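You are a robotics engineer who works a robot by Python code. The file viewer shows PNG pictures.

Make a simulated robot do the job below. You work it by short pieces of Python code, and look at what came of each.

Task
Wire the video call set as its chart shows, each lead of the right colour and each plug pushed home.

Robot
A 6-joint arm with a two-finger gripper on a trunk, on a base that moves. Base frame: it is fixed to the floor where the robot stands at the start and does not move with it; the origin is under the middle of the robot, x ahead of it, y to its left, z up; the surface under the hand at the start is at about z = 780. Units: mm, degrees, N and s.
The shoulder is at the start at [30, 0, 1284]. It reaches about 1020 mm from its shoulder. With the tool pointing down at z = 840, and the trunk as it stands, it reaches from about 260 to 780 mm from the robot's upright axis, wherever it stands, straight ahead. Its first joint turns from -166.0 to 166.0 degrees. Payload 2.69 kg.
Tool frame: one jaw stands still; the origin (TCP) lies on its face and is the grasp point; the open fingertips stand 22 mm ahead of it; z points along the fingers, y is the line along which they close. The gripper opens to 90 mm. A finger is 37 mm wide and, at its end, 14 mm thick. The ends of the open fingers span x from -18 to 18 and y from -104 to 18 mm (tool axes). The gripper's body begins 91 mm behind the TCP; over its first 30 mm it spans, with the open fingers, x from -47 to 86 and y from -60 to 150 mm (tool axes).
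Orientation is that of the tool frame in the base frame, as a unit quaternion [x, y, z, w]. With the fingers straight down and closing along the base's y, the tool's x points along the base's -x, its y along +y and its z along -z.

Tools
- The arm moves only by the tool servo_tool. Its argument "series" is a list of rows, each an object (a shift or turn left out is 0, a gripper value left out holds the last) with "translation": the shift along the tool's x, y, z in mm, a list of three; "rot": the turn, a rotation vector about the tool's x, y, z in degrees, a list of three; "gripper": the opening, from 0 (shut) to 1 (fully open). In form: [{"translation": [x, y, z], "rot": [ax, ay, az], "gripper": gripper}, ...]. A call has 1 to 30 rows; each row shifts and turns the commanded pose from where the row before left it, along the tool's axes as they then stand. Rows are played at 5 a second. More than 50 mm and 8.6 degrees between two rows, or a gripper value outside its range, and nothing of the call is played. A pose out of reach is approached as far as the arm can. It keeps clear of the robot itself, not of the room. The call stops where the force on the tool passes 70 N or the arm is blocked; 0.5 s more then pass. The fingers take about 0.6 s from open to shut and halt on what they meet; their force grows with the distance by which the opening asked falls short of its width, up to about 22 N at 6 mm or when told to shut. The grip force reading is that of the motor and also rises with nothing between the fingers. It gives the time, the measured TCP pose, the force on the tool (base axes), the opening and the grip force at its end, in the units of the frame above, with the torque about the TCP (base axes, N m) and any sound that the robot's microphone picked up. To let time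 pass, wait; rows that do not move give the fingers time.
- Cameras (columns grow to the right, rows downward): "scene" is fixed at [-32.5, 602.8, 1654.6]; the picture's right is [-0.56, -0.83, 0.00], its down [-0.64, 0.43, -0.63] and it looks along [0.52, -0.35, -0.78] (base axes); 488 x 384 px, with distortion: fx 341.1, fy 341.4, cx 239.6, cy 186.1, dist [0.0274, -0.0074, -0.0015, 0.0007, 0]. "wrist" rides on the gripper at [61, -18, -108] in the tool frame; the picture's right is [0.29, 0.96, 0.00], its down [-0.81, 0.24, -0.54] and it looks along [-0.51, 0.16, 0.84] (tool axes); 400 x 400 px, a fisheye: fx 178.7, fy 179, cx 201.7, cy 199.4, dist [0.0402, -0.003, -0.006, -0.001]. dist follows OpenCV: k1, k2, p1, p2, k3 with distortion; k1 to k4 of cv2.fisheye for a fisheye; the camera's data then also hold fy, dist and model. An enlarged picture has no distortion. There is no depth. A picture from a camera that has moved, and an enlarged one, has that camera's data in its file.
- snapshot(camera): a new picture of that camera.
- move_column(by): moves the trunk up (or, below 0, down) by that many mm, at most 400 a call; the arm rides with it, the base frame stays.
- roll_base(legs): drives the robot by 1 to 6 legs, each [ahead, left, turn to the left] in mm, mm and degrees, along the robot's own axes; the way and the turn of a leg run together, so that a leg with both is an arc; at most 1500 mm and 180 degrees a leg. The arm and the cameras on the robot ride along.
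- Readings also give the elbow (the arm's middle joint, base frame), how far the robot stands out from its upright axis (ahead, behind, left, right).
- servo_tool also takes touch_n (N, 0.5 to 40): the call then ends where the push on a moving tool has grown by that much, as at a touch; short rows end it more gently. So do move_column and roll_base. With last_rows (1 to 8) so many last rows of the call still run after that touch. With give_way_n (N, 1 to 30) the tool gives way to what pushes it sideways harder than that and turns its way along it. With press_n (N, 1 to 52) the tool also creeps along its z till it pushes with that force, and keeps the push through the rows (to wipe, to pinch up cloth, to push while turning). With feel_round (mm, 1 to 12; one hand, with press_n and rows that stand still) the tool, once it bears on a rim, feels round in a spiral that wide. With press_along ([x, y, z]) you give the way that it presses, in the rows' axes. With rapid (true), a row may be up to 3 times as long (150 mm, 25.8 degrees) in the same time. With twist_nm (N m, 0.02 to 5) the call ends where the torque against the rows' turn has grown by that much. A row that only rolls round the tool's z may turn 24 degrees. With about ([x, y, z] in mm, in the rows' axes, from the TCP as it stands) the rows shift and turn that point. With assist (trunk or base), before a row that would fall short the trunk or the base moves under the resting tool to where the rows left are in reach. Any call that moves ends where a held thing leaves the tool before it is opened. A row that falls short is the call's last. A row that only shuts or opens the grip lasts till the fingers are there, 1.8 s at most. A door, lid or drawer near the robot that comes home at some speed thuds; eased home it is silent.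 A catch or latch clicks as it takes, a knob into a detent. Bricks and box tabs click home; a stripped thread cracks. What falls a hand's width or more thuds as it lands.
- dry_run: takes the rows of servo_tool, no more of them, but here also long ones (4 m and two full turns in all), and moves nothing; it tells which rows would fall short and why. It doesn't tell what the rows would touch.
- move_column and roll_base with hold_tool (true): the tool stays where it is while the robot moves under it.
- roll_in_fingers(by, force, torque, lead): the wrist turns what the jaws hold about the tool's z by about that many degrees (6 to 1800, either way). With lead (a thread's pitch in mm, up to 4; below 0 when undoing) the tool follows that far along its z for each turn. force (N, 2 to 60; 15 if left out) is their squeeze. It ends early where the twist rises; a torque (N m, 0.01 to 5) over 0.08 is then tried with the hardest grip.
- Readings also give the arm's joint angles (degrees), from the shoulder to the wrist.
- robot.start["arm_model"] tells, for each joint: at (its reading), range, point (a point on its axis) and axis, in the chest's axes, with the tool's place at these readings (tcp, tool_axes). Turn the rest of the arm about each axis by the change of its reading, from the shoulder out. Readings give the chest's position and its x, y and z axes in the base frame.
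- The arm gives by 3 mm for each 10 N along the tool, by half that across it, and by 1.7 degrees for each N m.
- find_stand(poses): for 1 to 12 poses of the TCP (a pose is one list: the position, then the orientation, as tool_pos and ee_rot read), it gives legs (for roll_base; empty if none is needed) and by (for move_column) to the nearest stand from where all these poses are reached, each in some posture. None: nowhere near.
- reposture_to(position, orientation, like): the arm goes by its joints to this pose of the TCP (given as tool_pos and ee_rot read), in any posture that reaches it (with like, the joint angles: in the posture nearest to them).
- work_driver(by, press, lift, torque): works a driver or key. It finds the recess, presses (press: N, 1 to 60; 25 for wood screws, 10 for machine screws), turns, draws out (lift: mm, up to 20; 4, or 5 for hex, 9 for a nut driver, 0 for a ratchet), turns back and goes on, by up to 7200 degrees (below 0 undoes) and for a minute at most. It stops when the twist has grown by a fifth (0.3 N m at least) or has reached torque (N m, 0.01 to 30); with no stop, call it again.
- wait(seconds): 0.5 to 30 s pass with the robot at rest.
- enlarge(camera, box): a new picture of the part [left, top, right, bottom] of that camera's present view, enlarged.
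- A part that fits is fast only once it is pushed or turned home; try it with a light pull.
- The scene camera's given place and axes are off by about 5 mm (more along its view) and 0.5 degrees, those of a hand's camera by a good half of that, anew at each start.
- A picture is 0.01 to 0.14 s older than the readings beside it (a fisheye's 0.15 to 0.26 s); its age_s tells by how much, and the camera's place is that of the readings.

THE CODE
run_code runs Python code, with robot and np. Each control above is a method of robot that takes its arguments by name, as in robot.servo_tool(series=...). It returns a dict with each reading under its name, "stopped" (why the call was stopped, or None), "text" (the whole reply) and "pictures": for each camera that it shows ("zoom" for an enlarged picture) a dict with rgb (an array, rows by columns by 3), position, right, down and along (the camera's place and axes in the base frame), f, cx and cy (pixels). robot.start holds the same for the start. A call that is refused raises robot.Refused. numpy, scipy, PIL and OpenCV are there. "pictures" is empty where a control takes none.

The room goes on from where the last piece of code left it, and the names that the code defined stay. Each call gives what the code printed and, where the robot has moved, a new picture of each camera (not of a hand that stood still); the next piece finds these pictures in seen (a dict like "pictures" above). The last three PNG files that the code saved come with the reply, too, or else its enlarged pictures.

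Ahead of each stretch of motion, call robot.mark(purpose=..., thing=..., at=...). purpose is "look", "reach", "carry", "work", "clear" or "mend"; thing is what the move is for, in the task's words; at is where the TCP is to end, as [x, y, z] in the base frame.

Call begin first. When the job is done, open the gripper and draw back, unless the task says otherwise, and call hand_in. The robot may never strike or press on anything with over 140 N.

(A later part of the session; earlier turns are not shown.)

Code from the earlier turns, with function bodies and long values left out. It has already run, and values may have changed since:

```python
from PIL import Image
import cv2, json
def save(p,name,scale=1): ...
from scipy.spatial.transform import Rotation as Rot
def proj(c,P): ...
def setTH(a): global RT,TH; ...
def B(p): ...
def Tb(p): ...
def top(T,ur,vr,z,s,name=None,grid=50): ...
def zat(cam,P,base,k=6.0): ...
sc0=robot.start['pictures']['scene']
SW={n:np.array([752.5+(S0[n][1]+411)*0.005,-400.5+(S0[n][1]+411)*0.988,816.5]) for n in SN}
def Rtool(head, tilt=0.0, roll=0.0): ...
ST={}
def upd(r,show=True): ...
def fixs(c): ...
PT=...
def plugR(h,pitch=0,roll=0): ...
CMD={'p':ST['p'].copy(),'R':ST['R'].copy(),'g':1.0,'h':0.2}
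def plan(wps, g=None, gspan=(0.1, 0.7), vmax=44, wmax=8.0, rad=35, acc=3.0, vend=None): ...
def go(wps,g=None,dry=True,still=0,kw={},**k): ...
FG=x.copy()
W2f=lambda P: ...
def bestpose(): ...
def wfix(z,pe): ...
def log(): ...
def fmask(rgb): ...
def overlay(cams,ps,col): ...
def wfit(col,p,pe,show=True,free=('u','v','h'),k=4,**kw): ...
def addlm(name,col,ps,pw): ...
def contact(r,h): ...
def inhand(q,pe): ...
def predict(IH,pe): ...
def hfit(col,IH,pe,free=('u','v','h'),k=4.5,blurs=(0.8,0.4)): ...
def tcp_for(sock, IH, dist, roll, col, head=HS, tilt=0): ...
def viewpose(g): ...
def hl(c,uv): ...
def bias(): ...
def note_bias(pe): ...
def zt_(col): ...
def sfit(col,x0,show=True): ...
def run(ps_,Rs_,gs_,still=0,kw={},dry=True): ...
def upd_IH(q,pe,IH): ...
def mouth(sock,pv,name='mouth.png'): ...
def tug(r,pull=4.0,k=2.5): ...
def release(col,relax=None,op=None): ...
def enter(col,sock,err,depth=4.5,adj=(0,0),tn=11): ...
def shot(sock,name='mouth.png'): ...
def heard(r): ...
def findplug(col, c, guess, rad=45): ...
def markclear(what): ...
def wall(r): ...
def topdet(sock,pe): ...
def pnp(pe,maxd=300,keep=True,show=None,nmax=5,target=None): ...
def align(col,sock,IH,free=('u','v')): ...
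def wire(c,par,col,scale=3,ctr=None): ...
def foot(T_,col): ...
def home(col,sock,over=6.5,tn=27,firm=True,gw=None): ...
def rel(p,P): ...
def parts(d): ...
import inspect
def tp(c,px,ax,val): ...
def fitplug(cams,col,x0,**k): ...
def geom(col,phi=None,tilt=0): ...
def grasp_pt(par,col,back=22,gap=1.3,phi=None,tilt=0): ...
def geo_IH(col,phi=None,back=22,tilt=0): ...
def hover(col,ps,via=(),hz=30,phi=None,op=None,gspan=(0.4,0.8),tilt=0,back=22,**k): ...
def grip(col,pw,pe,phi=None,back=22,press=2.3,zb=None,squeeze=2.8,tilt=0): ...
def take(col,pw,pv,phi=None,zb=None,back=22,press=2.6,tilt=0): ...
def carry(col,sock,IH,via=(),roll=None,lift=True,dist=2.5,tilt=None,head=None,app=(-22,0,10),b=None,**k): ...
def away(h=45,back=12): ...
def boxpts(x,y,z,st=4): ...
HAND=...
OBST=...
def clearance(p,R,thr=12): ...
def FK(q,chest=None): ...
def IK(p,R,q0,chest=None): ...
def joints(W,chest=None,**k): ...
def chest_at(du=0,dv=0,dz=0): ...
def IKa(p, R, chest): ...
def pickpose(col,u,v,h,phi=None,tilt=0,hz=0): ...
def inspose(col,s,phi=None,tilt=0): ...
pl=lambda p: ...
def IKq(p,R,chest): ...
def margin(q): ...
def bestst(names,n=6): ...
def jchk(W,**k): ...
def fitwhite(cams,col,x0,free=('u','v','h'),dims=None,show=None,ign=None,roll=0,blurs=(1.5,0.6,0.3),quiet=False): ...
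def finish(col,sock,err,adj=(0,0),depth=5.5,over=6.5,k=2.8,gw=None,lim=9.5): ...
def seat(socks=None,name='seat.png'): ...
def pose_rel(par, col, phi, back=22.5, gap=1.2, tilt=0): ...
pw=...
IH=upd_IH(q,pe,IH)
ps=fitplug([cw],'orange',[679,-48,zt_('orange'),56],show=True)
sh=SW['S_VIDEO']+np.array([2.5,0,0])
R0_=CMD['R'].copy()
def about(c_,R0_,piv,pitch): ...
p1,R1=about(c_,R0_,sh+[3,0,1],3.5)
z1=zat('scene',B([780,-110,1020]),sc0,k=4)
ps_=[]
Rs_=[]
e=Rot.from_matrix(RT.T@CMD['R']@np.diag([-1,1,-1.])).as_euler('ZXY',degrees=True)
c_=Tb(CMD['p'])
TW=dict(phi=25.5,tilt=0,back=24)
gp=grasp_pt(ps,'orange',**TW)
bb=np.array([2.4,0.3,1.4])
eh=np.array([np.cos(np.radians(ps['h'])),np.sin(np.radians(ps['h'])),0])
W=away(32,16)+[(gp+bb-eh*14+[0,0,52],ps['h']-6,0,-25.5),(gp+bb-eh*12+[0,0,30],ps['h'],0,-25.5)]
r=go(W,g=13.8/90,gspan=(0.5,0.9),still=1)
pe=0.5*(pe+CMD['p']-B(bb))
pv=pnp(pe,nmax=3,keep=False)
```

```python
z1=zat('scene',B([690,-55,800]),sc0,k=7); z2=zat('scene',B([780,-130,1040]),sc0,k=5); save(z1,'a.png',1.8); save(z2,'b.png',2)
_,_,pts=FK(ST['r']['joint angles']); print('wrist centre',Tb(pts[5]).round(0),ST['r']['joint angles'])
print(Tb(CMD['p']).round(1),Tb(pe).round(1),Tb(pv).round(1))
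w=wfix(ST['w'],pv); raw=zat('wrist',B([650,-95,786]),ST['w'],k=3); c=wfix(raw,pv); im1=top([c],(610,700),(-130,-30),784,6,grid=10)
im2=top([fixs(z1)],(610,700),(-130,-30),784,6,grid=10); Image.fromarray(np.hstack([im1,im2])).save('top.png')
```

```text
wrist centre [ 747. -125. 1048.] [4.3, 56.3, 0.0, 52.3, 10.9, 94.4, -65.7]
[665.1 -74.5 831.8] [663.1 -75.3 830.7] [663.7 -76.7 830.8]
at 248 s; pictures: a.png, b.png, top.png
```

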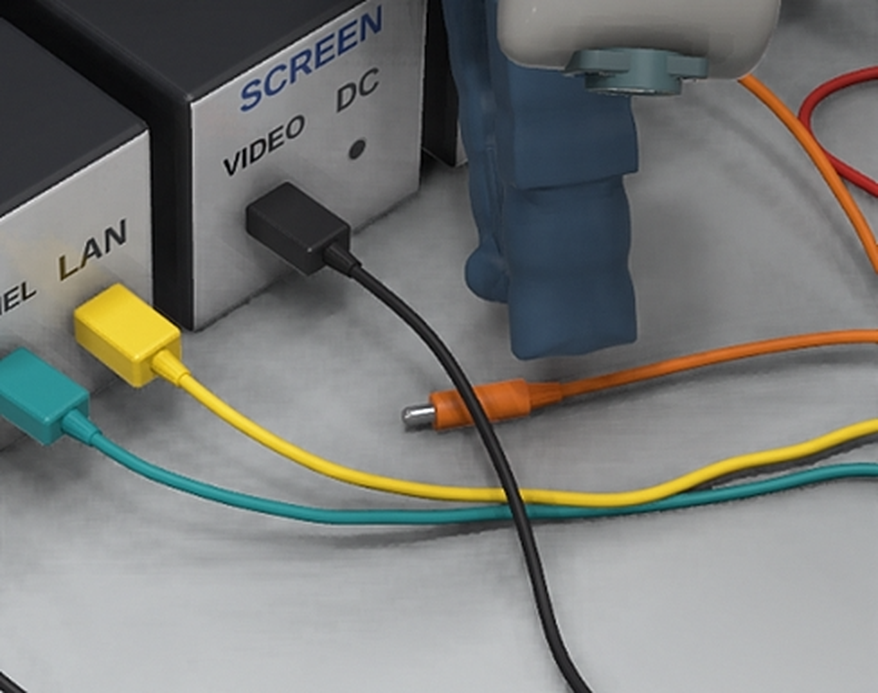

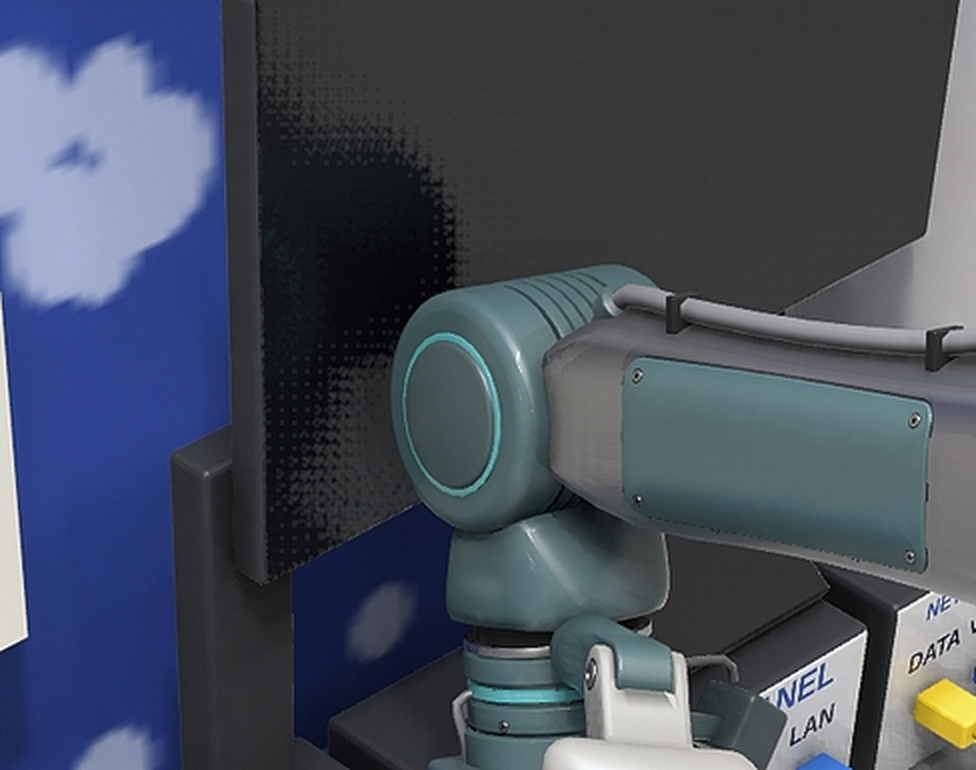

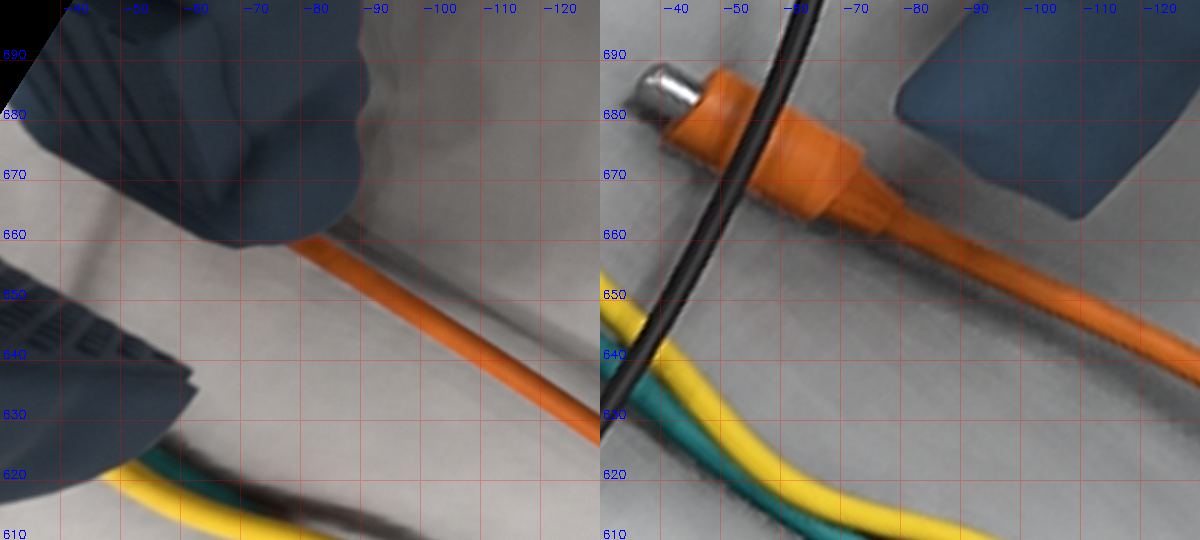

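```python
c2=fixs(z2); s=2.0
for um in (800,807,815):
    print(um,'corner',tp(c2,np.array([265,583])/s,0,um),'far bottom corner',tp(c2,np.array([925,238])/s,0,um))
# post foot on the SCREEN box (top at z=870) seen in an earlier zoom gives the monitor's depth
zq=zat('scene',B([830,-64,900]),sc0,k=7); cq=fixs(zq); im=np.array(Image.fromarray(np.clip(zq['rgb']*1.8,0,255).astype(np.uint8)).resize((976,768),Image.LANCZOS))
for u_ in (800,810,820,830,840,850):
    a,b=proj(cq,B([u_,-30,870]))*2,proj(cq,B([u_,-100,870]))*2; cv2.line(im,tuple(a.astype(int)),tuple(b.astype(int)),(255,0,0),1); cv2.putText(im,str(u_),tuple((a+[-35,8]).astype(int)),0,0.45,(255,255,0),1)
for v_ in (-40,-50,-60,-70,-80):
    a,b=proj(cq,B([790,v_,870]))*2,proj(cq,B([850,v_,870]))*2; cv2.line(im,tuple(a.astype(int)),tuple(b.astype(int)),(0,255,0),1); cv2.putText(im,str(v_),tuple((a+[0,12]).astype(int)),0,0.45,(0,255,0),1)
Image.fromarray(im).save('a.png')
wc_=Tb(pts[5])+[3,0,-2]; im=np.array(Image.fromarray(z2['rgb']).resize((976,768),Image.LANCZOS))
axv=np.cross(ST['R'][:,2],pts[5]-pts[4]); axv/=np.linalg.norm(axv); axv*=np.sign(Tb(axv)[1]); e1=np.cross(axv,[0,0,1]); e1/=np.linalg.norm(e1); e2=np.cross(axv,e1)
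for off in (42,-42):
    Pc=np.array([B(wc_)+axv*off+38*(np.cos(t)*e1+np.sin(t)*e2) for t in np.linspace(0,2*np.pi,40)]); cv2.polylines(im,[(proj(c2,Pc)*2).astype(np.int32)],True,(255,0,255),1); print(Tb(Pc.T).max(1) if False else (Pc@RT)[:,0].max())
Image.fromarray(im).save('b.png')
```

```text
800 corner [800.  -49.4 991. ] far bottom corner [ 800.  -385.7  986.7]
807 corner [807.  -55.6 984.7] far bottom corner [ 807.  -395.   980.4]
815 corner [815.  -62.7 977.6] far bottom corner [ 815.  -405.8  973.2]
793.4403931586007
782.5104768082657
at 248 s; pictures: a.png, b.png
```

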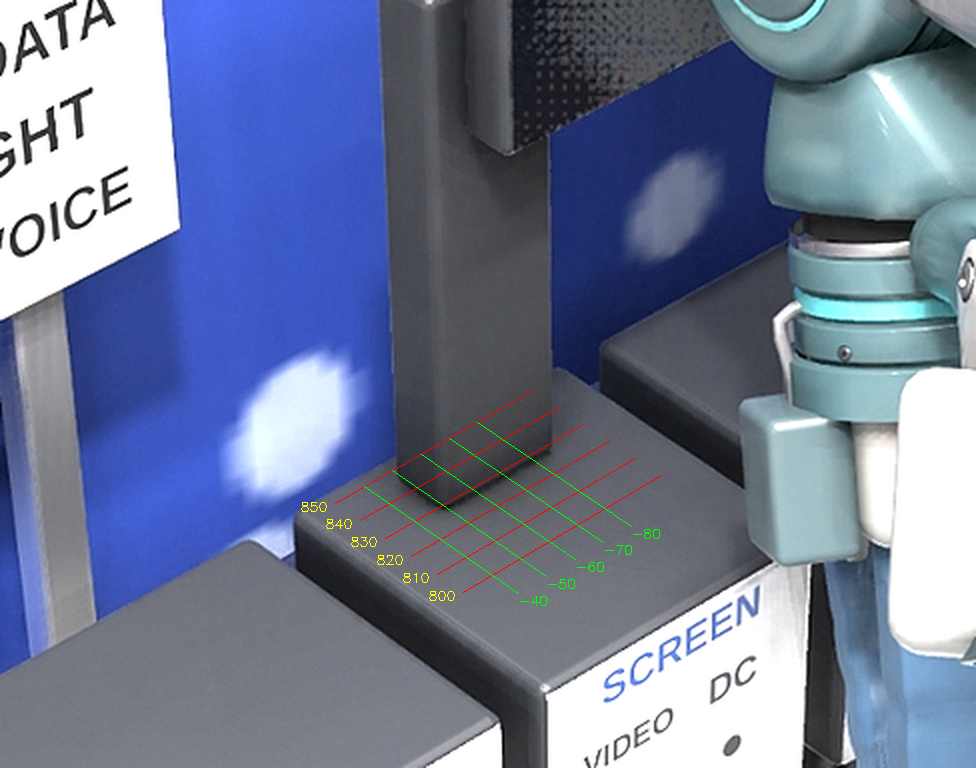

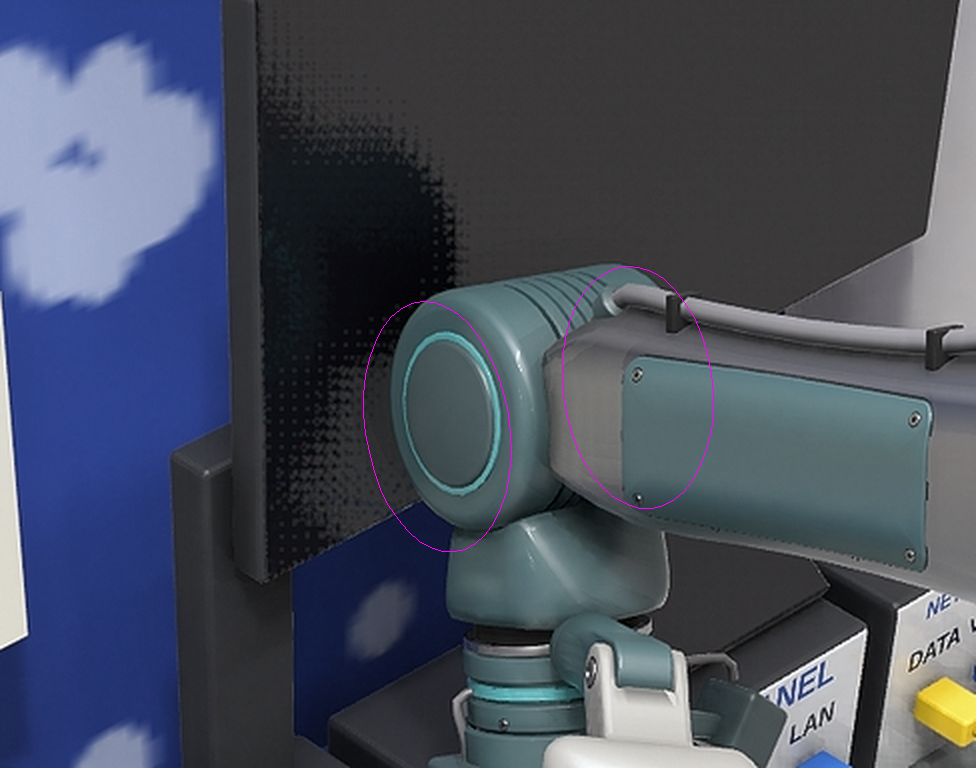

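```python
th_=np.random.default_rng(0).normal(size=(900,3)); HAND['wrist']=th_/np.linalg.norm(th_,axis=1)[:,None]*47+[0,0,-238]
HAND['neck']=np.array([[38*np.cos(t),38*np.sin(t),z_] for t in np.linspace(0,2*np.pi,36) for z_ in range(-200,-120,10)])
OBST['monitor']=((810,830),(-400,-55),(978,1300))
qs=sfit('orange',[681.3,-44,60.2])
pw=dict(ps); pw.update(u=0.5*(ps['u']+qs['u']),v=0.5*(ps['v']+qs['v']),h=0.5*(ps['h']+qs['h'])); print(pw['u'],pw['v'],pw['h'])
hp=np.array([663.4,-76.1,830.9]); gp=grasp_pt(pw,'orange',gap=1.7,**TW); T_=Tb(CMD['p'])+gp-hp; T_[2]=gp[2]+1.0
print(clearance(gp,Rtool(pw['h'],0,-25.5),20))
an=(pw['h'],0,-25.5)
ps_,Rs_,gs_,Q=plan([(T_-eh*9+[0,0,13],*an),(T_-eh*2+[0,0,4],*an),(T_+[0,0,2.6],*an)],vmax=11,acc=2,rad=5)
ps_+=[B(T_+[0,0,1.0]),B(T_+[0,0,-2.2])]; Rs_+=[Rs_[-1]]*2; gs_+=[None,(7.5+2.2)/90]
r=run(ps_,Rs_,gs_,still=2); CMD.update(h=an[0],tilt=0,roll=an[2]); contact(r,pw['h'])
pe=bestpose(); log()
q=wfit('orange',pw,pe); save({'rgb':np.clip(q['im']*1.3,0,255).astype(np.uint8)},'fit.png',1.5); print('in tool',(ST['R'].T@(B([q['u'],q['v'],q['z']])-pe)).round(1))
z1=zat('scene',B([680,-50,795]),sc0,k=10); save(z1,'a.png',1.8)
```

```text
orange {'u': 680.38, 'v': -43.1, 'h': 59.82, 'rms': 0.23}
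680.8354401433215 -43.53425438783748 60.02171485234648
[('fixed', 'table', -0.6), ('body', 'row', -5.3), ('green', 'row', 19.7), ('wrist', 'monitor', 6.7)]
t=250.2 tcp(T) [668.9 -67.1 807.6] yaw/pitch/roll [58.76 -1.68 21.77] F(T) [-5.5 -6.9 20. ] M [-0.21 -2.06 -0.76] w 8.8 gf 0.2 stop None
  F fwd/left/up [-9.5  0.8 20.3] contact fwd 51.8 left -94.1
  cmd [669.4 -62.1 799.2] read [668.9 -67.1 807.6] cam [669.5 -67.6 806.3]
orange {'u': 681.41, 'v': -42.65, 'h': 60.14, 'rms': 0.34}
in tool [-26.9  -5.3  19.8]
at 250 s; pictures: scene, wrist, fit.png, a.png
```

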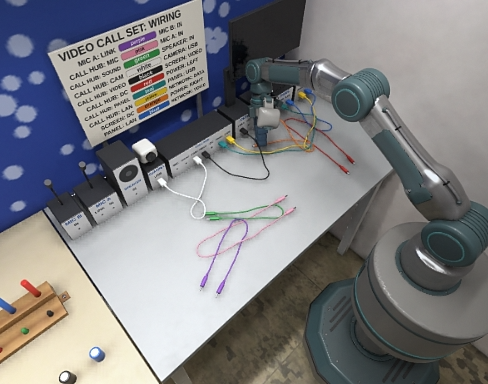

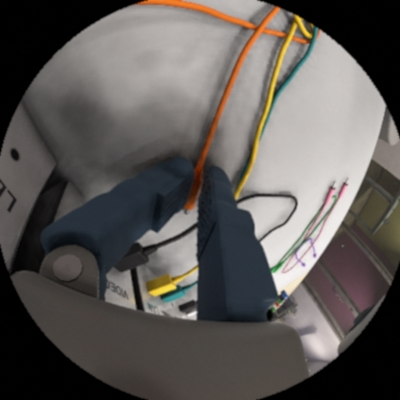

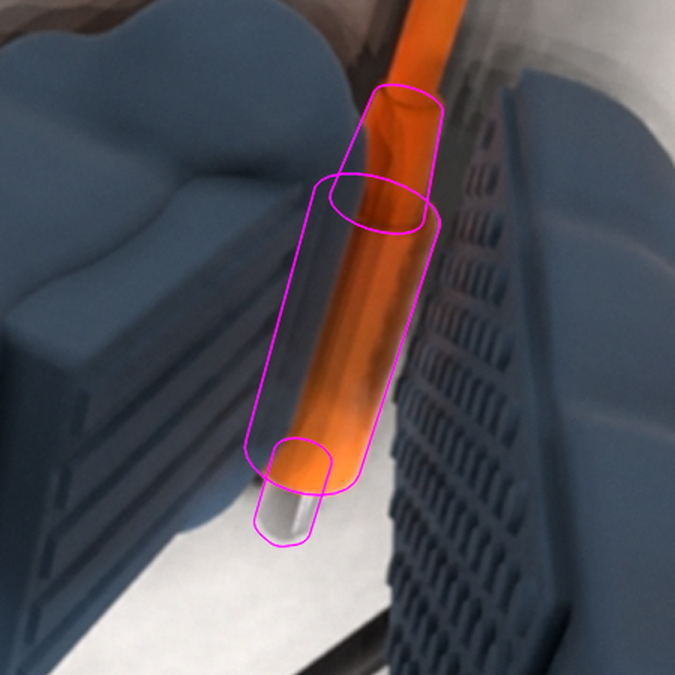

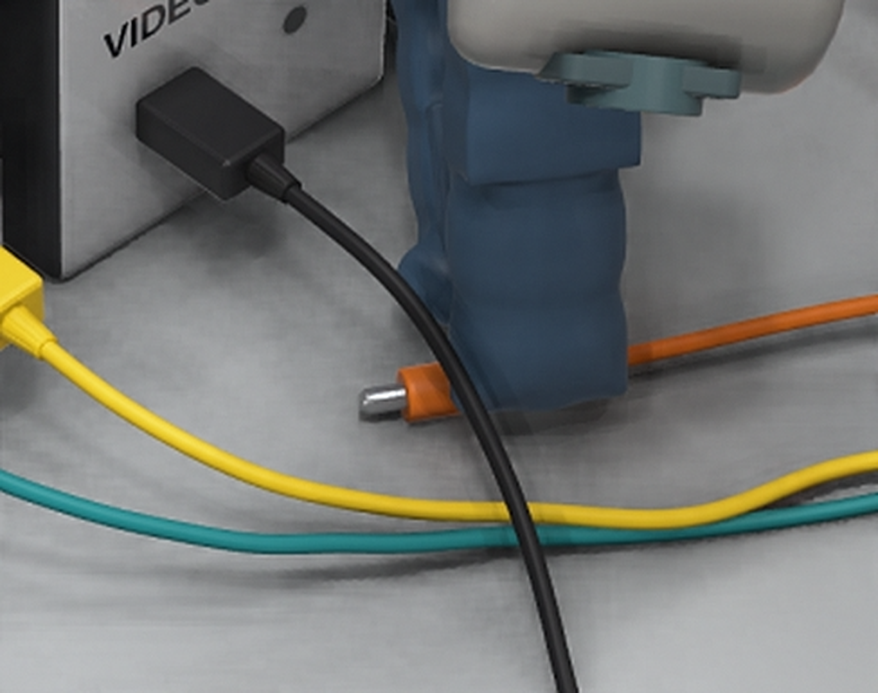

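```python
OBST.pop('row',None)
for i,(va,vb) in enumerate(((-430,-230),(-230,-20),(-20,270),(270,620))): OBST['row%d'%i]=((755.3+0.00975*(va+vb)/2,850),(va,vb),(781,870))
print('now',clearance(Tb(pe),ST['R'],20))
nn=np.array([-eh[1],eh[0],0])
for sft in (0,8,12,16,20,24):
    print(sft,clearance(gp+nn*sft,Rtool(pw['h'],0,-25.5),20))
for dh in (-10,-15,-20): print('turn',dh,clearance(gp+nn*8,Rtool(pw['h']+dh,0,-25.5),20))
Q=(HAND['body']@ST['R'].T+pe)@RT; i=np.argmin(np.hypot(Q[:,0]-754.3,Q[:,2]-870)); print(Q[i],HAND['body'][i])
z2=zat('scene',B([760,-90,870]),sc0,k=7); save(z2,'b.png',1.8)
```

```text
now [('fixed', 'table', 4.8), ('body', 'row1', -0.2)]
0 [('fixed', 'table', -0.6), ('body', 'row1', -8.6), ('green', 'row1', 15.6), ('wrist', 'monitor', 6.7)]
8 [('fixed', 'table', -0.6), ('body', 'row1', -3.2), ('wrist', 'monitor', 13.6)]
12 [('fixed', 'table', -0.6), ('body', 'row1', -1.4), ('wrist', 'monitor', 17.1)]
16 [('fixed', 'table', -0.6), ('body', 'row1', 2.1)]
20 [('fixed', 'table', -0.6), ('body', 'row1', 4.5)]
24 [('fixed', 'table', -0.6), ('body', 'row1', 7.8)]
turn -10 [('fixed', 'table', -0.6), ('body', 'row1', 1.5)]
turn -15 [('fixed', 'table', -0.6), ('body', 'row1', 4.9)]
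turn -20 [('fixed', 'table', -0.6), ('body', 'row1', 9.6)]
[ 753.47492532 -100.92754961  869.67273426] [-16.81818182 -60.         -91.        ]
at 250 s; pictures: b.png
```

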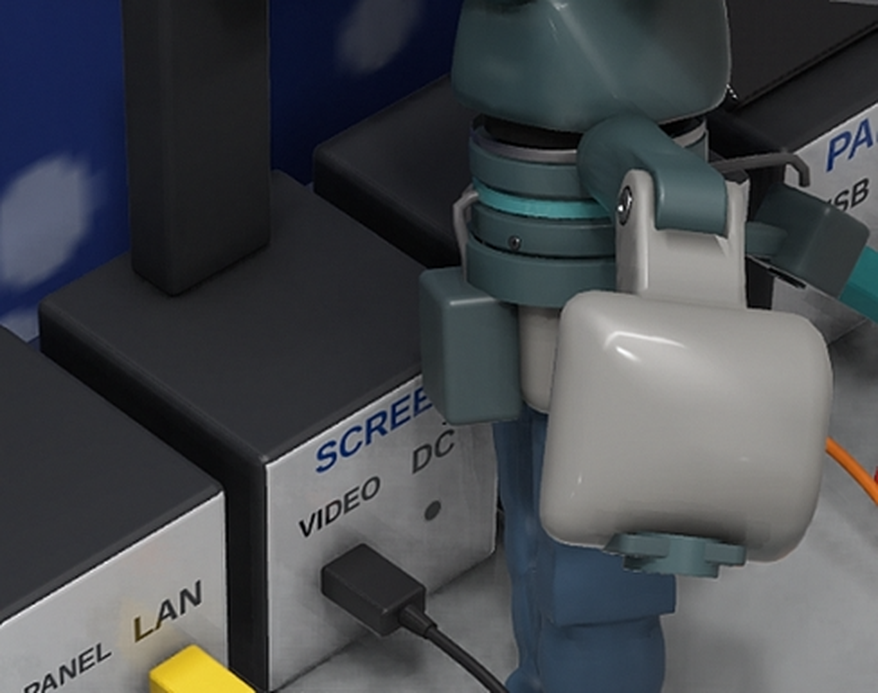

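```python
def gate(ps_,Rs_,b=None,lim=2.0,skip=()):
    b=bias() if b is None else b; worst=[]
    for i,(p,R) in enumerate(zip(ps_,Rs_)):
        worst+=[(i+1,)+x for x in clearance(Tb(p)-b,R,lim) if not (x[0]=='fixed' and (x[1]=='table' or x[2]>-1.5)) and (x[0],x[1]) not in skip]
    if worst: raise RuntimeError('too close: %s'%worst[:8])
e=Rot.from_matrix(RT.T@ST['R']@np.diag([-1,1,-1.])).as_euler('ZXY',degrees=True); a0=np.array([e[0],-e[2],-e[1]]); b_=np.array([1.6,1.3,1.0]); p0_=Tb(pe); print(a0,p0_)
pf=gp+nn*8+eh*1.0; af_=np.array([44.0,0,-25.5])
robot.mark(purpose='mend',thing='second orange plug, clear of the SCREEN box',at=[float(x) for x in B(pf)])
r=run([0.5*(CMD['p']+B(p0_+b_)),B(p0_+b_+nn*0.5)],[Rtool(*(0.5*(a0+[60,0,-25.5]))),Rtool(*a0)],[None,None],still=1,dry=False)
K=[(0.25,0.40,0.0),(0.5,0.72,0.15),(0.75,0.88,0.55),(1.0,0.95,1.0)]
ps_=[];Rs_=[]
for t_,tz,tr in K:
    p_=p0_+(pf-p0_)*[t_,t_,tz]; a_=a0+(af_-a0)*[t_,t_,tr]; ps_.append(B(p_+b_)); Rs_.append(Rtool(*a_)); print(p_.round(1),a_.round(1),clearance(p_,Rs_[-1],8))
gate(ps_,Rs_,b_,lim=0.3)
r=run(ps_,Rs_,[None]*4,still=2,kw=dict(touch_n=10)); CMD.update(h=44.0,tilt=0,roll=-25.5)
if r.get('mean force'): print(Tb(r['mean force']).round(1))
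pe=bestpose(); log(); IH=geo_IH('orange',25.5,24)
q=hfit('orange',IH,pe,free=('u','v','h')); save({'rgb':np.clip(q['im']*1.3,0,255).astype(np.uint8)},'fit.png',1.5)
z1=zat('scene',B([675,-48,795]),sc0,k=10); save(z1,'a.png',1.8)
```

```text
[ 59.42998219   1.80405821 -21.76055872] [669.20153527 -67.34406604 806.95115423]
t=251.1 tcp(T) [667.  -65.5 806.9] yaw/pitch/roll [58.96 -1.52 21.49] F(T) [-1.9 -0.1  1. ] M [-0.05 -0.28 -0.05] w 8.8 gf 0.0 stop None
[667.2 -65.2 804.3] [ 55.6   1.4 -21.8] [('fixed', 'table', 2.3), ('body', 'row1', -0.0)]
[665.3 -63.1 802.2] [ 51.7   0.9 -22.3] [('fixed', 'table', 0.4), ('body', 'row1', 2.1)]
[663.3 -61.  801.2] [ 47.9   0.5 -23.8] [('fixed', 'table', -0.3), ('body', 'row1', 3.4)]
[661.3 -58.9 800.7] [ 44.    0.  -25.5] [('fixed', 'table', -0.3), ('body', 'row1', 5.4)]
Traceback (most recent call last):
  File "code146", line 14, in <module>
    gate(ps_,Rs_,b_,lim=0.3)
    ~~~~^^^^^^^^^^^^^^^^^^^^
  File "code146", line 5, in gate
    if worst: raise RuntimeError('too close: %s'%worst[:8])
              ^^^^^^^^^^^^^^^^^^^^^^^^^^^^^^^^^^^^^^^^^^^^^
RuntimeError: too close: [(1, 'body', 'row1', -0.0)]
at 251 s; pictures: scene, wrist
```

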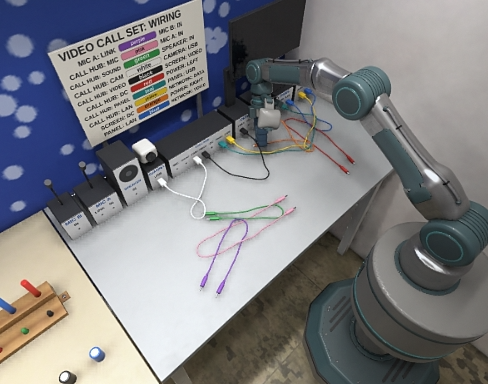

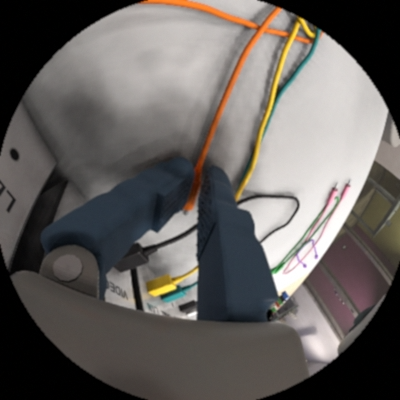

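```python
K=[(0.28,0.22,0.0),(0.55,0.62,0.15),(0.78,0.86,0.55),(1.0,0.95,1.0)]
ps_=[];Rs_=[]
for t_,tz,tr in K:
    p_=p0_+(pf-p0_)*[t_,t_,tz]; a_=a0+(af_-a0)*[t_,t_,tr]; ps_.append(B(p_+b_)); Rs_.append(Rtool(*a_)); print(p_.round(1),a_.round(1),clearance(p_,Rs_[-1],8))
gate(ps_,Rs_,b_,lim=0.3)
r=run(ps_,Rs_,[None]*4,still=2,kw=dict(touch_n=10)); CMD.update(h=44.0,tilt=0,roll=-25.5)
if r.get('mean force'): print(Tb(r['mean force']).round(1))
pe=bestpose(); log(); IH=geo_IH('orange',25.5,24)
q=hfit('orange',IH,pe,free=('u','v','h')); save({'rgb':np.clip(q['im']*1.3,0,255).astype(np.uint8)},'fit.png',1.5)
z1=zat('scene',B([675,-48,795]),sc0,k=10); save(z1,'a.png',1.8)
```

```text
[667.  -65.  805.5] [ 55.1   1.3 -21.8] [('fixed', 'table', 3.5), ('body', 'row1', 0.4)]
[664.9 -62.7 802.9] [ 50.9   0.8 -22.3] [('fixed', 'table', 1.1), ('body', 'row1', 3.0)]
[663.  -60.7 801.3] [ 47.4   0.4 -23.8] [('fixed', 'table', -0.1), ('body', 'row1', 4.0)]
[661.3 -58.9 800.7] [ 44.    0.  -25.5] [('fixed', 'table', -0.3), ('body', 'row1', 5.4)]
t=252.5 tcp(T) [661.7 -57.5 803.7] yaw/pitch/roll [44.1   0.17 25.36] F(T) [ 2.3 -2.4  9.4] M [-0.05 -0.08 -0.02] w 6.6 gf 0.1 stop None
[ 2.7 -2.1  7.6]
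  cmd [662.9 -57.6 801.7] read [661.7 -57.5 803.7] cam [662.  -59.  803.3]
orange {'u': 679.83, 'v': -40.97, 'h': 53.12, 'rms': 0.38}
  predicted {'u': 678.47, 'v': -41.03, 'z': 789.94, 'h': 44.1, 'pitch': 0.17, 'roll': 0.16}
at 253 s; pictures: scene, wrist, fit.png, a.png
```

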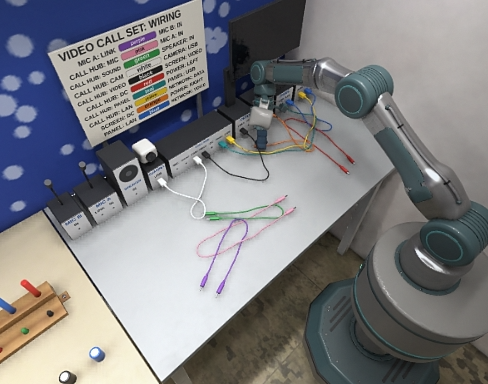

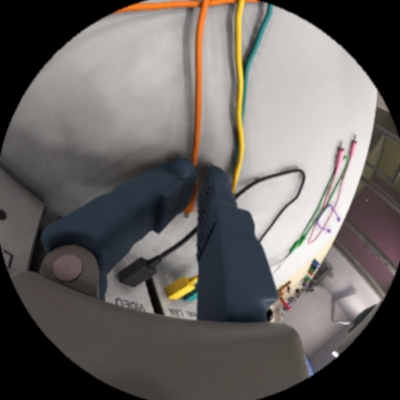

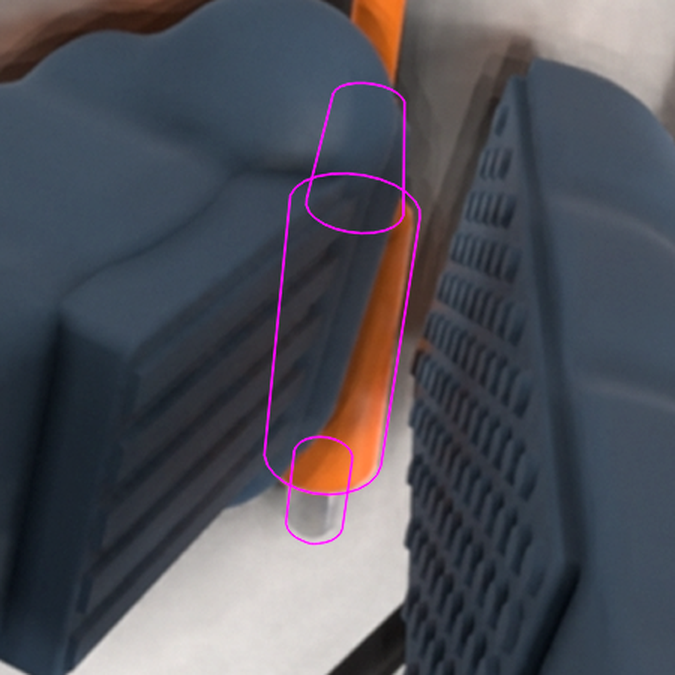

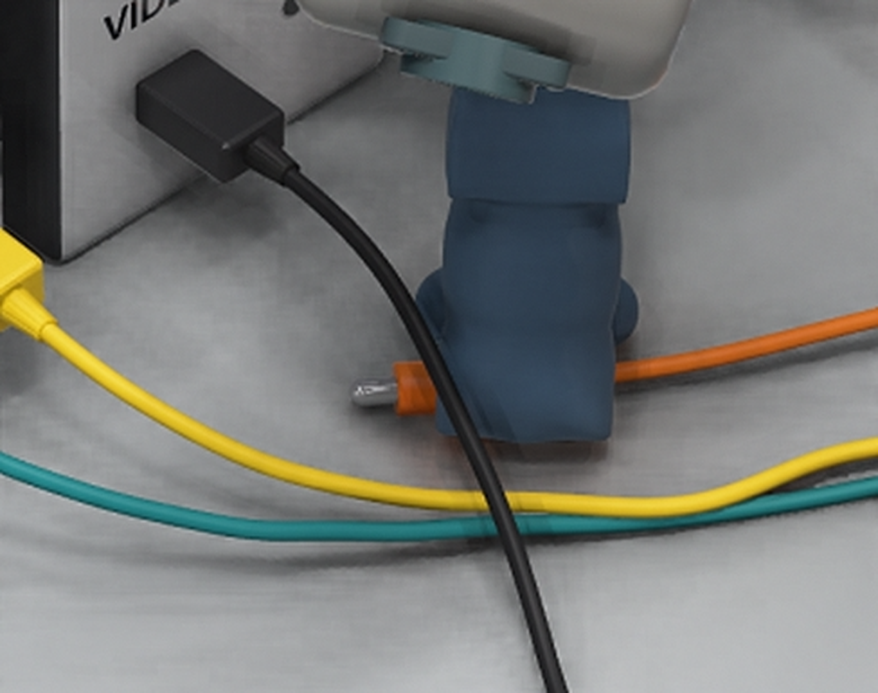

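```python
c_=Tb(CMD['p']); xy=c_[:2]+[0.6,-0.4]
st=[(805.0,None),(805.6,17.5),(805.6,None),(804.3,None),(802.4,13.2),(800.0,9.7)]
r=run([B([xy[0],xy[1],z_]) for z_,g_ in st],[CMD['R']]*len(st),[None if g_ is None else g_/90 for z_,g_ in st],still=2,dry=False); contact(r,44)
pe=bestpose(); log()
q=hfit('orange',IH,pe,free=('u','v','h')); save({'rgb':np.clip(q['im']*1.3,0,255).astype(np.uint8)},'fit.png',1.5)
z1=zat('scene',B([675,-48,795]),sc0,k=10); save(z1,'a.png',1.8)
```

```text
t=254.4 tcp(T) [661.  -59.4 801.8] yaw/pitch/roll [44.1  -0.09 25.64] F(T) [-1.3 -1.2  7. ] M [0.03 0.01 0.04] w 9.7 gf 0.0 stop None
  F fwd/left/up [-1.4  0.2  6.3] contact fwd 7.7 left 3.4
  cmd [663.5 -58.  800. ] read [661.  -59.4 801.8] cam [663.1 -58.9 800.7]
orange {'u': 678.79, 'v': -38.85, 'h': 56.94, 'rms': 0.06}
  predicted {'u': 678.69, 'v': -41.85, 'z': 787.79, 'h': 44.1, 'pitch': -0.09, 'roll': 0.44}
at 254 s; pictures: scene, wrist, fit.png, a.png
```

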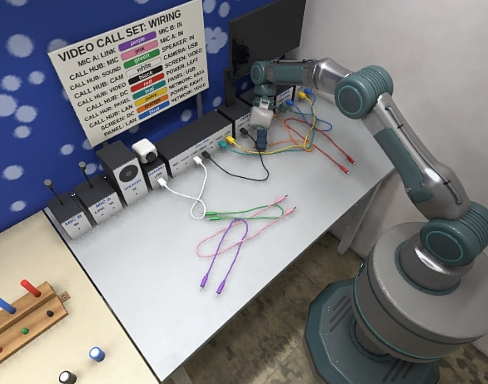

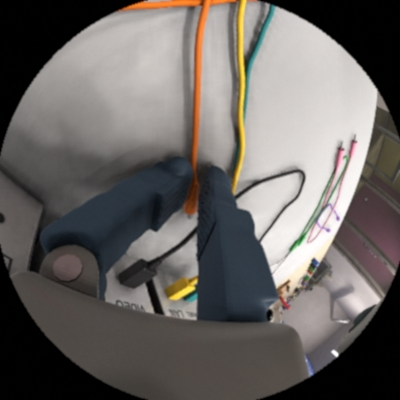

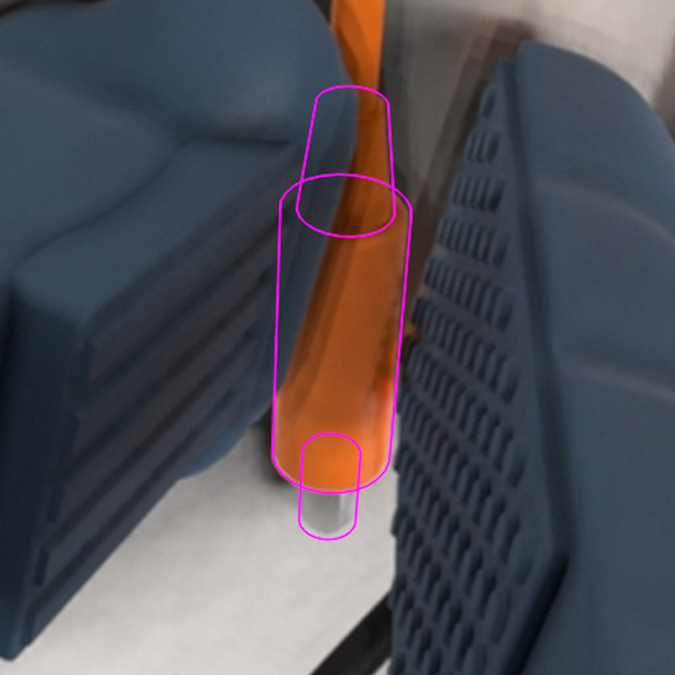

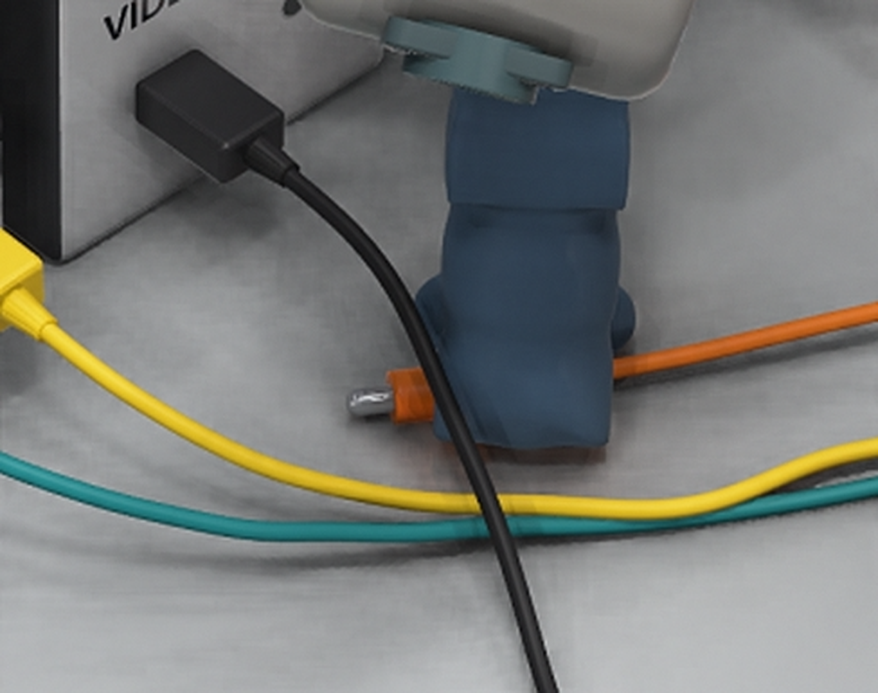

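```python
print(ST['r']['clock'],Tb(CMD['p']).round(1),CMD['g']*90)
robot.mark(purpose='reach',thing='second orange plug',at=[float(x) for x in ST['p']])
r=upd(robot.servo_tool(series=[{'gripper':4.7/90},{},{}])); CMD['g']=4.7/90
pe=bestpose(); log()
q=hfit('orange',IH,pe,free=('u','v','h'))
z1=zat('scene',B([675,-48,795]),sc0,k=10); cs=fixs(z1)
ims=[np.clip(q['im']*1.3,0,255).astype(np.uint8),overlay([cs],[p@plugR(q['h'],q['pitch']).T+B([q['u'],q['v'],q['z']]) for p in parts(PT['dc'])],'orange')]
Image.fromarray(np.hstack(ims)).resize((1350,675),Image.LANCZOS).save('fit.png')
print('in tool',(ST['R'].T@(B([q['u'],q['v'],q['z']])-pe)).round(1))
```

```text
254.4 [663.5 -58.  800. ] 9.7
t=255.4 tcp(T) [660.6 -58.1 799.4] yaw/pitch/roll [ 4.406e+01 -3.000e-02  2.526e+01] F(T) [-0.9 -0.1  4.1] M [0.03 0.03 0.02] w 3.5 gf 10.5 stop None
  cmd [663.5 -58.  800. ] read [660.6 -58.1 799.4] cam [662.4 -59.1 798.1]
orange {'u': 682.75, 'v': -37.0, 'h': 27.09, 'rms': 0.29}
  predicted {'u': 678.22, 'v': -41.35, 'z': 785.28, 'h': 44.06, 'pitch': -0.03, 'roll': 0.06}
in tool [-30.3  -5.1  12.5]
at 255 s; pictures: scene, wrist, fit.png
```

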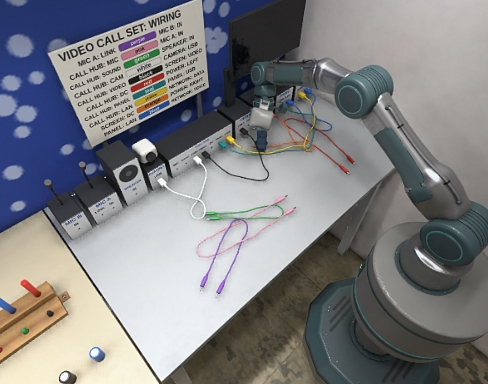

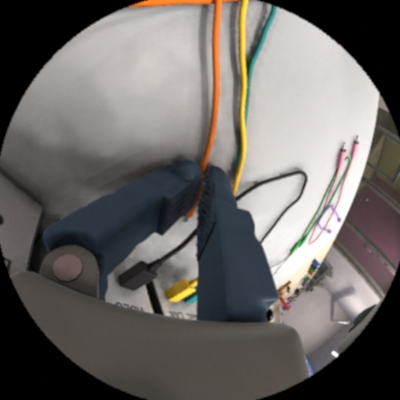

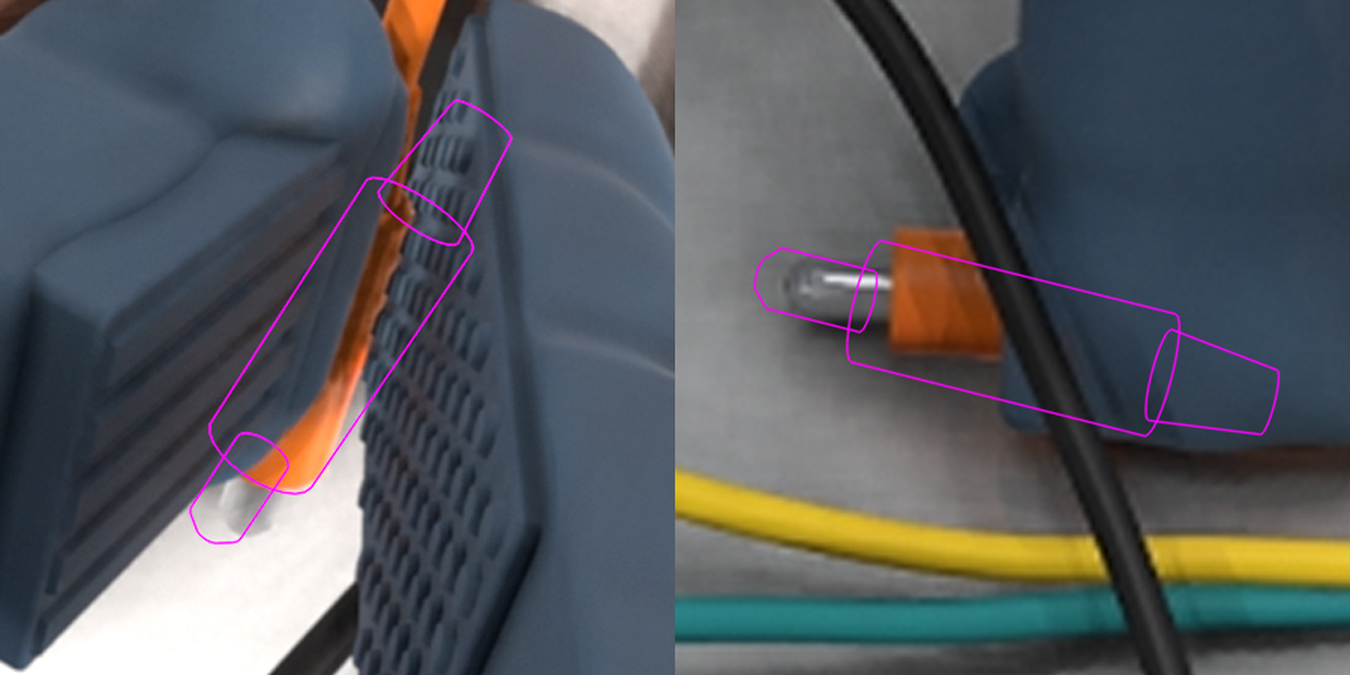

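```python
print(FG)
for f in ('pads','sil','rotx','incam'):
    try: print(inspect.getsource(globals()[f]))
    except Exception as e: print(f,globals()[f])
for n_ in ('C0','C24','C30','C90','ops'): print(n_,np.round(globals()[n_],2) if not isinstance(globals()[n_],dict) else globals()[n_])
raw=zat('wrist',ST['p']+ST['R']@np.array([-8,-6,10]),ST['w'],k=4.2); save({'rgb':np.clip(raw['rgb']*1.5,0,255).astype(np.uint8)},'a.png',2)
```

```text
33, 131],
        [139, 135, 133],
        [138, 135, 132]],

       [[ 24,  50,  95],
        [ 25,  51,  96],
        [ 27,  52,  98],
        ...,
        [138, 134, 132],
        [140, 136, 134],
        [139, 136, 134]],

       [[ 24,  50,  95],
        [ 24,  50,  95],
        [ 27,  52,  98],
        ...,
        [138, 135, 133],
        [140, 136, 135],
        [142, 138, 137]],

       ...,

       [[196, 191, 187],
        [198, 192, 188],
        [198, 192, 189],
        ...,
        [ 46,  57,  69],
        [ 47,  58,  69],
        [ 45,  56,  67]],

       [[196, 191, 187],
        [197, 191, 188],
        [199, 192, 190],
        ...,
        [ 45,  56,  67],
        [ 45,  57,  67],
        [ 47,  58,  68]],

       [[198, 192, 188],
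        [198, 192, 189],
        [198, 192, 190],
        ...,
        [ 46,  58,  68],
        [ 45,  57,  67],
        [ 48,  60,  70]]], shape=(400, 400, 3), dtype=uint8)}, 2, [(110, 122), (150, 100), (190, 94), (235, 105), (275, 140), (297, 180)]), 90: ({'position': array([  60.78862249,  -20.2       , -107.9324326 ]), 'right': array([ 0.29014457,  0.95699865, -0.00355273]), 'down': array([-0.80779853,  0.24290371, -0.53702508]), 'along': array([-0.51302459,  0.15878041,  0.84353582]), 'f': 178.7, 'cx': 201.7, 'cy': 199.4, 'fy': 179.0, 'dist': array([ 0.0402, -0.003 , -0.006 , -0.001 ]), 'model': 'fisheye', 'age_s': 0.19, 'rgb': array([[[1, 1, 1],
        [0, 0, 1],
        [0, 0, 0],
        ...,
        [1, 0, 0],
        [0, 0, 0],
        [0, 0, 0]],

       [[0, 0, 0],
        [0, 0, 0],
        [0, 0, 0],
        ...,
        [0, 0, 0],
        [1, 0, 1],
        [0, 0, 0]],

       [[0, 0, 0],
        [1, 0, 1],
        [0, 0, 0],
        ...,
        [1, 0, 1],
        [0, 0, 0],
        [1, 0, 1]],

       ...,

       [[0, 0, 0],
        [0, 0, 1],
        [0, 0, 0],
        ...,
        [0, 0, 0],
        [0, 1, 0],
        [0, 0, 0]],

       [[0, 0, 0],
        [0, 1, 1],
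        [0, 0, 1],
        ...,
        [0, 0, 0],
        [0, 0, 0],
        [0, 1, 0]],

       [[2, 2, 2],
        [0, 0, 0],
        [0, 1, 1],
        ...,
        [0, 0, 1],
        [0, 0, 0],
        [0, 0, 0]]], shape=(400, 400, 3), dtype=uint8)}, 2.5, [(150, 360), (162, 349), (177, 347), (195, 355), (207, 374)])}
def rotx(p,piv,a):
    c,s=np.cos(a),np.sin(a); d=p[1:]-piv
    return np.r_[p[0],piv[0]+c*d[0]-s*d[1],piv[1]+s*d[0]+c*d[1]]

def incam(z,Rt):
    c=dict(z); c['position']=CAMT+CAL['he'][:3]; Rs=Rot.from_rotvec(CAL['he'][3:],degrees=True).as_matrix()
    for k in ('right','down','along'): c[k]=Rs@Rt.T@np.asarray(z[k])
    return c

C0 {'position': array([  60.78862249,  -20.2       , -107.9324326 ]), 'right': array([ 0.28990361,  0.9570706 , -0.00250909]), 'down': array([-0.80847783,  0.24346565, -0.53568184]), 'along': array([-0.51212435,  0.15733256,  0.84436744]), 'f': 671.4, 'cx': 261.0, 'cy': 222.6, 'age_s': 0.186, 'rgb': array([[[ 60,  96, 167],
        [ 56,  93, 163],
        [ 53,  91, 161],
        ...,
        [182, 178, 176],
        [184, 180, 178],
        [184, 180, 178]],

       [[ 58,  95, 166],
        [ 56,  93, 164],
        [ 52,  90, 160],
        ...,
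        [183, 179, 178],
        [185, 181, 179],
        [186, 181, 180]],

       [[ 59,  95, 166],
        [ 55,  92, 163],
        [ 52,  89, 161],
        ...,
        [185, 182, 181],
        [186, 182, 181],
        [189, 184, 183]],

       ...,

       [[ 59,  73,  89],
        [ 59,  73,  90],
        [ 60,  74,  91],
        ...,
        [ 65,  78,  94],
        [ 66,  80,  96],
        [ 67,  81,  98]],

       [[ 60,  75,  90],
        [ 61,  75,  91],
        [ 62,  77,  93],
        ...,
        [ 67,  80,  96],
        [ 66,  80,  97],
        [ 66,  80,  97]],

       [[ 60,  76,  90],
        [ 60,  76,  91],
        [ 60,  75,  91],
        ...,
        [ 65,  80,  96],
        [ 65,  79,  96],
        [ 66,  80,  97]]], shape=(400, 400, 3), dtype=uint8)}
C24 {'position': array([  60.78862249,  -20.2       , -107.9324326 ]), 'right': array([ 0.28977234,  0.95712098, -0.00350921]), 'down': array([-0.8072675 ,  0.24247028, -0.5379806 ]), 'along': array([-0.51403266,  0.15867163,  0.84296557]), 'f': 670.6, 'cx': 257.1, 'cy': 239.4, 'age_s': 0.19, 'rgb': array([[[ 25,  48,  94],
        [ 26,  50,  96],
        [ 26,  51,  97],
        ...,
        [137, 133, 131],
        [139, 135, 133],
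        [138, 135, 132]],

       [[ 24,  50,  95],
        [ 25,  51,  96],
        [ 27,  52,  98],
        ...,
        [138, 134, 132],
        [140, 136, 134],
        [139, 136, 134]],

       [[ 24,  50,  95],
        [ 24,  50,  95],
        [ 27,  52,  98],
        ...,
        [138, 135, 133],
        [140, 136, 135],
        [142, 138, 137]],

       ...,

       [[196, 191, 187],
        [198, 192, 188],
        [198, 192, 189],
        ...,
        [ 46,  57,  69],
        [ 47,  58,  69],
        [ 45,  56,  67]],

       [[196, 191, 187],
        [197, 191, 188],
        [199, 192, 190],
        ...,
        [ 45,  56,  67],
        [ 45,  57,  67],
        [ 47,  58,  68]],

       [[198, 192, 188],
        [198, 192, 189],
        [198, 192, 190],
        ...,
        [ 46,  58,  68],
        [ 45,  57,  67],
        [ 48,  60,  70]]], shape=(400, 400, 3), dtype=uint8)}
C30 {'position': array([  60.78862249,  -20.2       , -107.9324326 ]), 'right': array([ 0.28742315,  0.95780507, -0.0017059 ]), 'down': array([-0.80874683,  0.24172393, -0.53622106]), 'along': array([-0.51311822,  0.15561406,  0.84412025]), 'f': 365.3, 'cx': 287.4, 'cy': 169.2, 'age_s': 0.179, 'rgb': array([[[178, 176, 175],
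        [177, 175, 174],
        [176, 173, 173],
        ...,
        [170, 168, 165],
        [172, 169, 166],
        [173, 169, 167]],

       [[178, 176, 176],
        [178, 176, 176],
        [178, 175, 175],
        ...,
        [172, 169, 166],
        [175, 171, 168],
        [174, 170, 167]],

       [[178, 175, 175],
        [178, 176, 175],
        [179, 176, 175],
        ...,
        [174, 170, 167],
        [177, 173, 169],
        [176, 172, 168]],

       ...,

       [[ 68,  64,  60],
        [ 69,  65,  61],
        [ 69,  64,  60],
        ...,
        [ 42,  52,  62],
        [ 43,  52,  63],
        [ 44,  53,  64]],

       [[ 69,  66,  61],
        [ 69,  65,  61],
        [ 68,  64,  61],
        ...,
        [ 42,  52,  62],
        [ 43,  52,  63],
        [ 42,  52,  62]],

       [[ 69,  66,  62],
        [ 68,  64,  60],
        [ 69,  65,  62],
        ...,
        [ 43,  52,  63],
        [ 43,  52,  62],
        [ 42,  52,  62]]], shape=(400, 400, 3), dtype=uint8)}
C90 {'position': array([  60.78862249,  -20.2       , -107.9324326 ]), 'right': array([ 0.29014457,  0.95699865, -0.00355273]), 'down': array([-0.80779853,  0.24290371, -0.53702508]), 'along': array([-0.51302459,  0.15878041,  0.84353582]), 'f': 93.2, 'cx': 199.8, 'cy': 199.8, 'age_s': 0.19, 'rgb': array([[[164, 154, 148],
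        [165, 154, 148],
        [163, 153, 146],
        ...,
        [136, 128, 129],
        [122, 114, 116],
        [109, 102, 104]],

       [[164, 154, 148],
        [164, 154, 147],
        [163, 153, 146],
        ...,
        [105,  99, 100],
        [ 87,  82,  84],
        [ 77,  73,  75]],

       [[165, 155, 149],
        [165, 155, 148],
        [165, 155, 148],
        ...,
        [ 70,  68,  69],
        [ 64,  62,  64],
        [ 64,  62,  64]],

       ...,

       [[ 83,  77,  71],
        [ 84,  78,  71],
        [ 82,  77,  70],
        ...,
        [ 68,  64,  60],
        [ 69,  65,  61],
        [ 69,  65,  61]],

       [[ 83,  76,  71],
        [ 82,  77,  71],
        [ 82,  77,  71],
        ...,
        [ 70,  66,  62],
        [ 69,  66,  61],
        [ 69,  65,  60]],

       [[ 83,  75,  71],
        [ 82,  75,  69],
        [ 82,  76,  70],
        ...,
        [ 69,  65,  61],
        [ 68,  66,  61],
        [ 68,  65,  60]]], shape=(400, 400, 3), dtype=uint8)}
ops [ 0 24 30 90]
at 255 s; pictures: a.png
```

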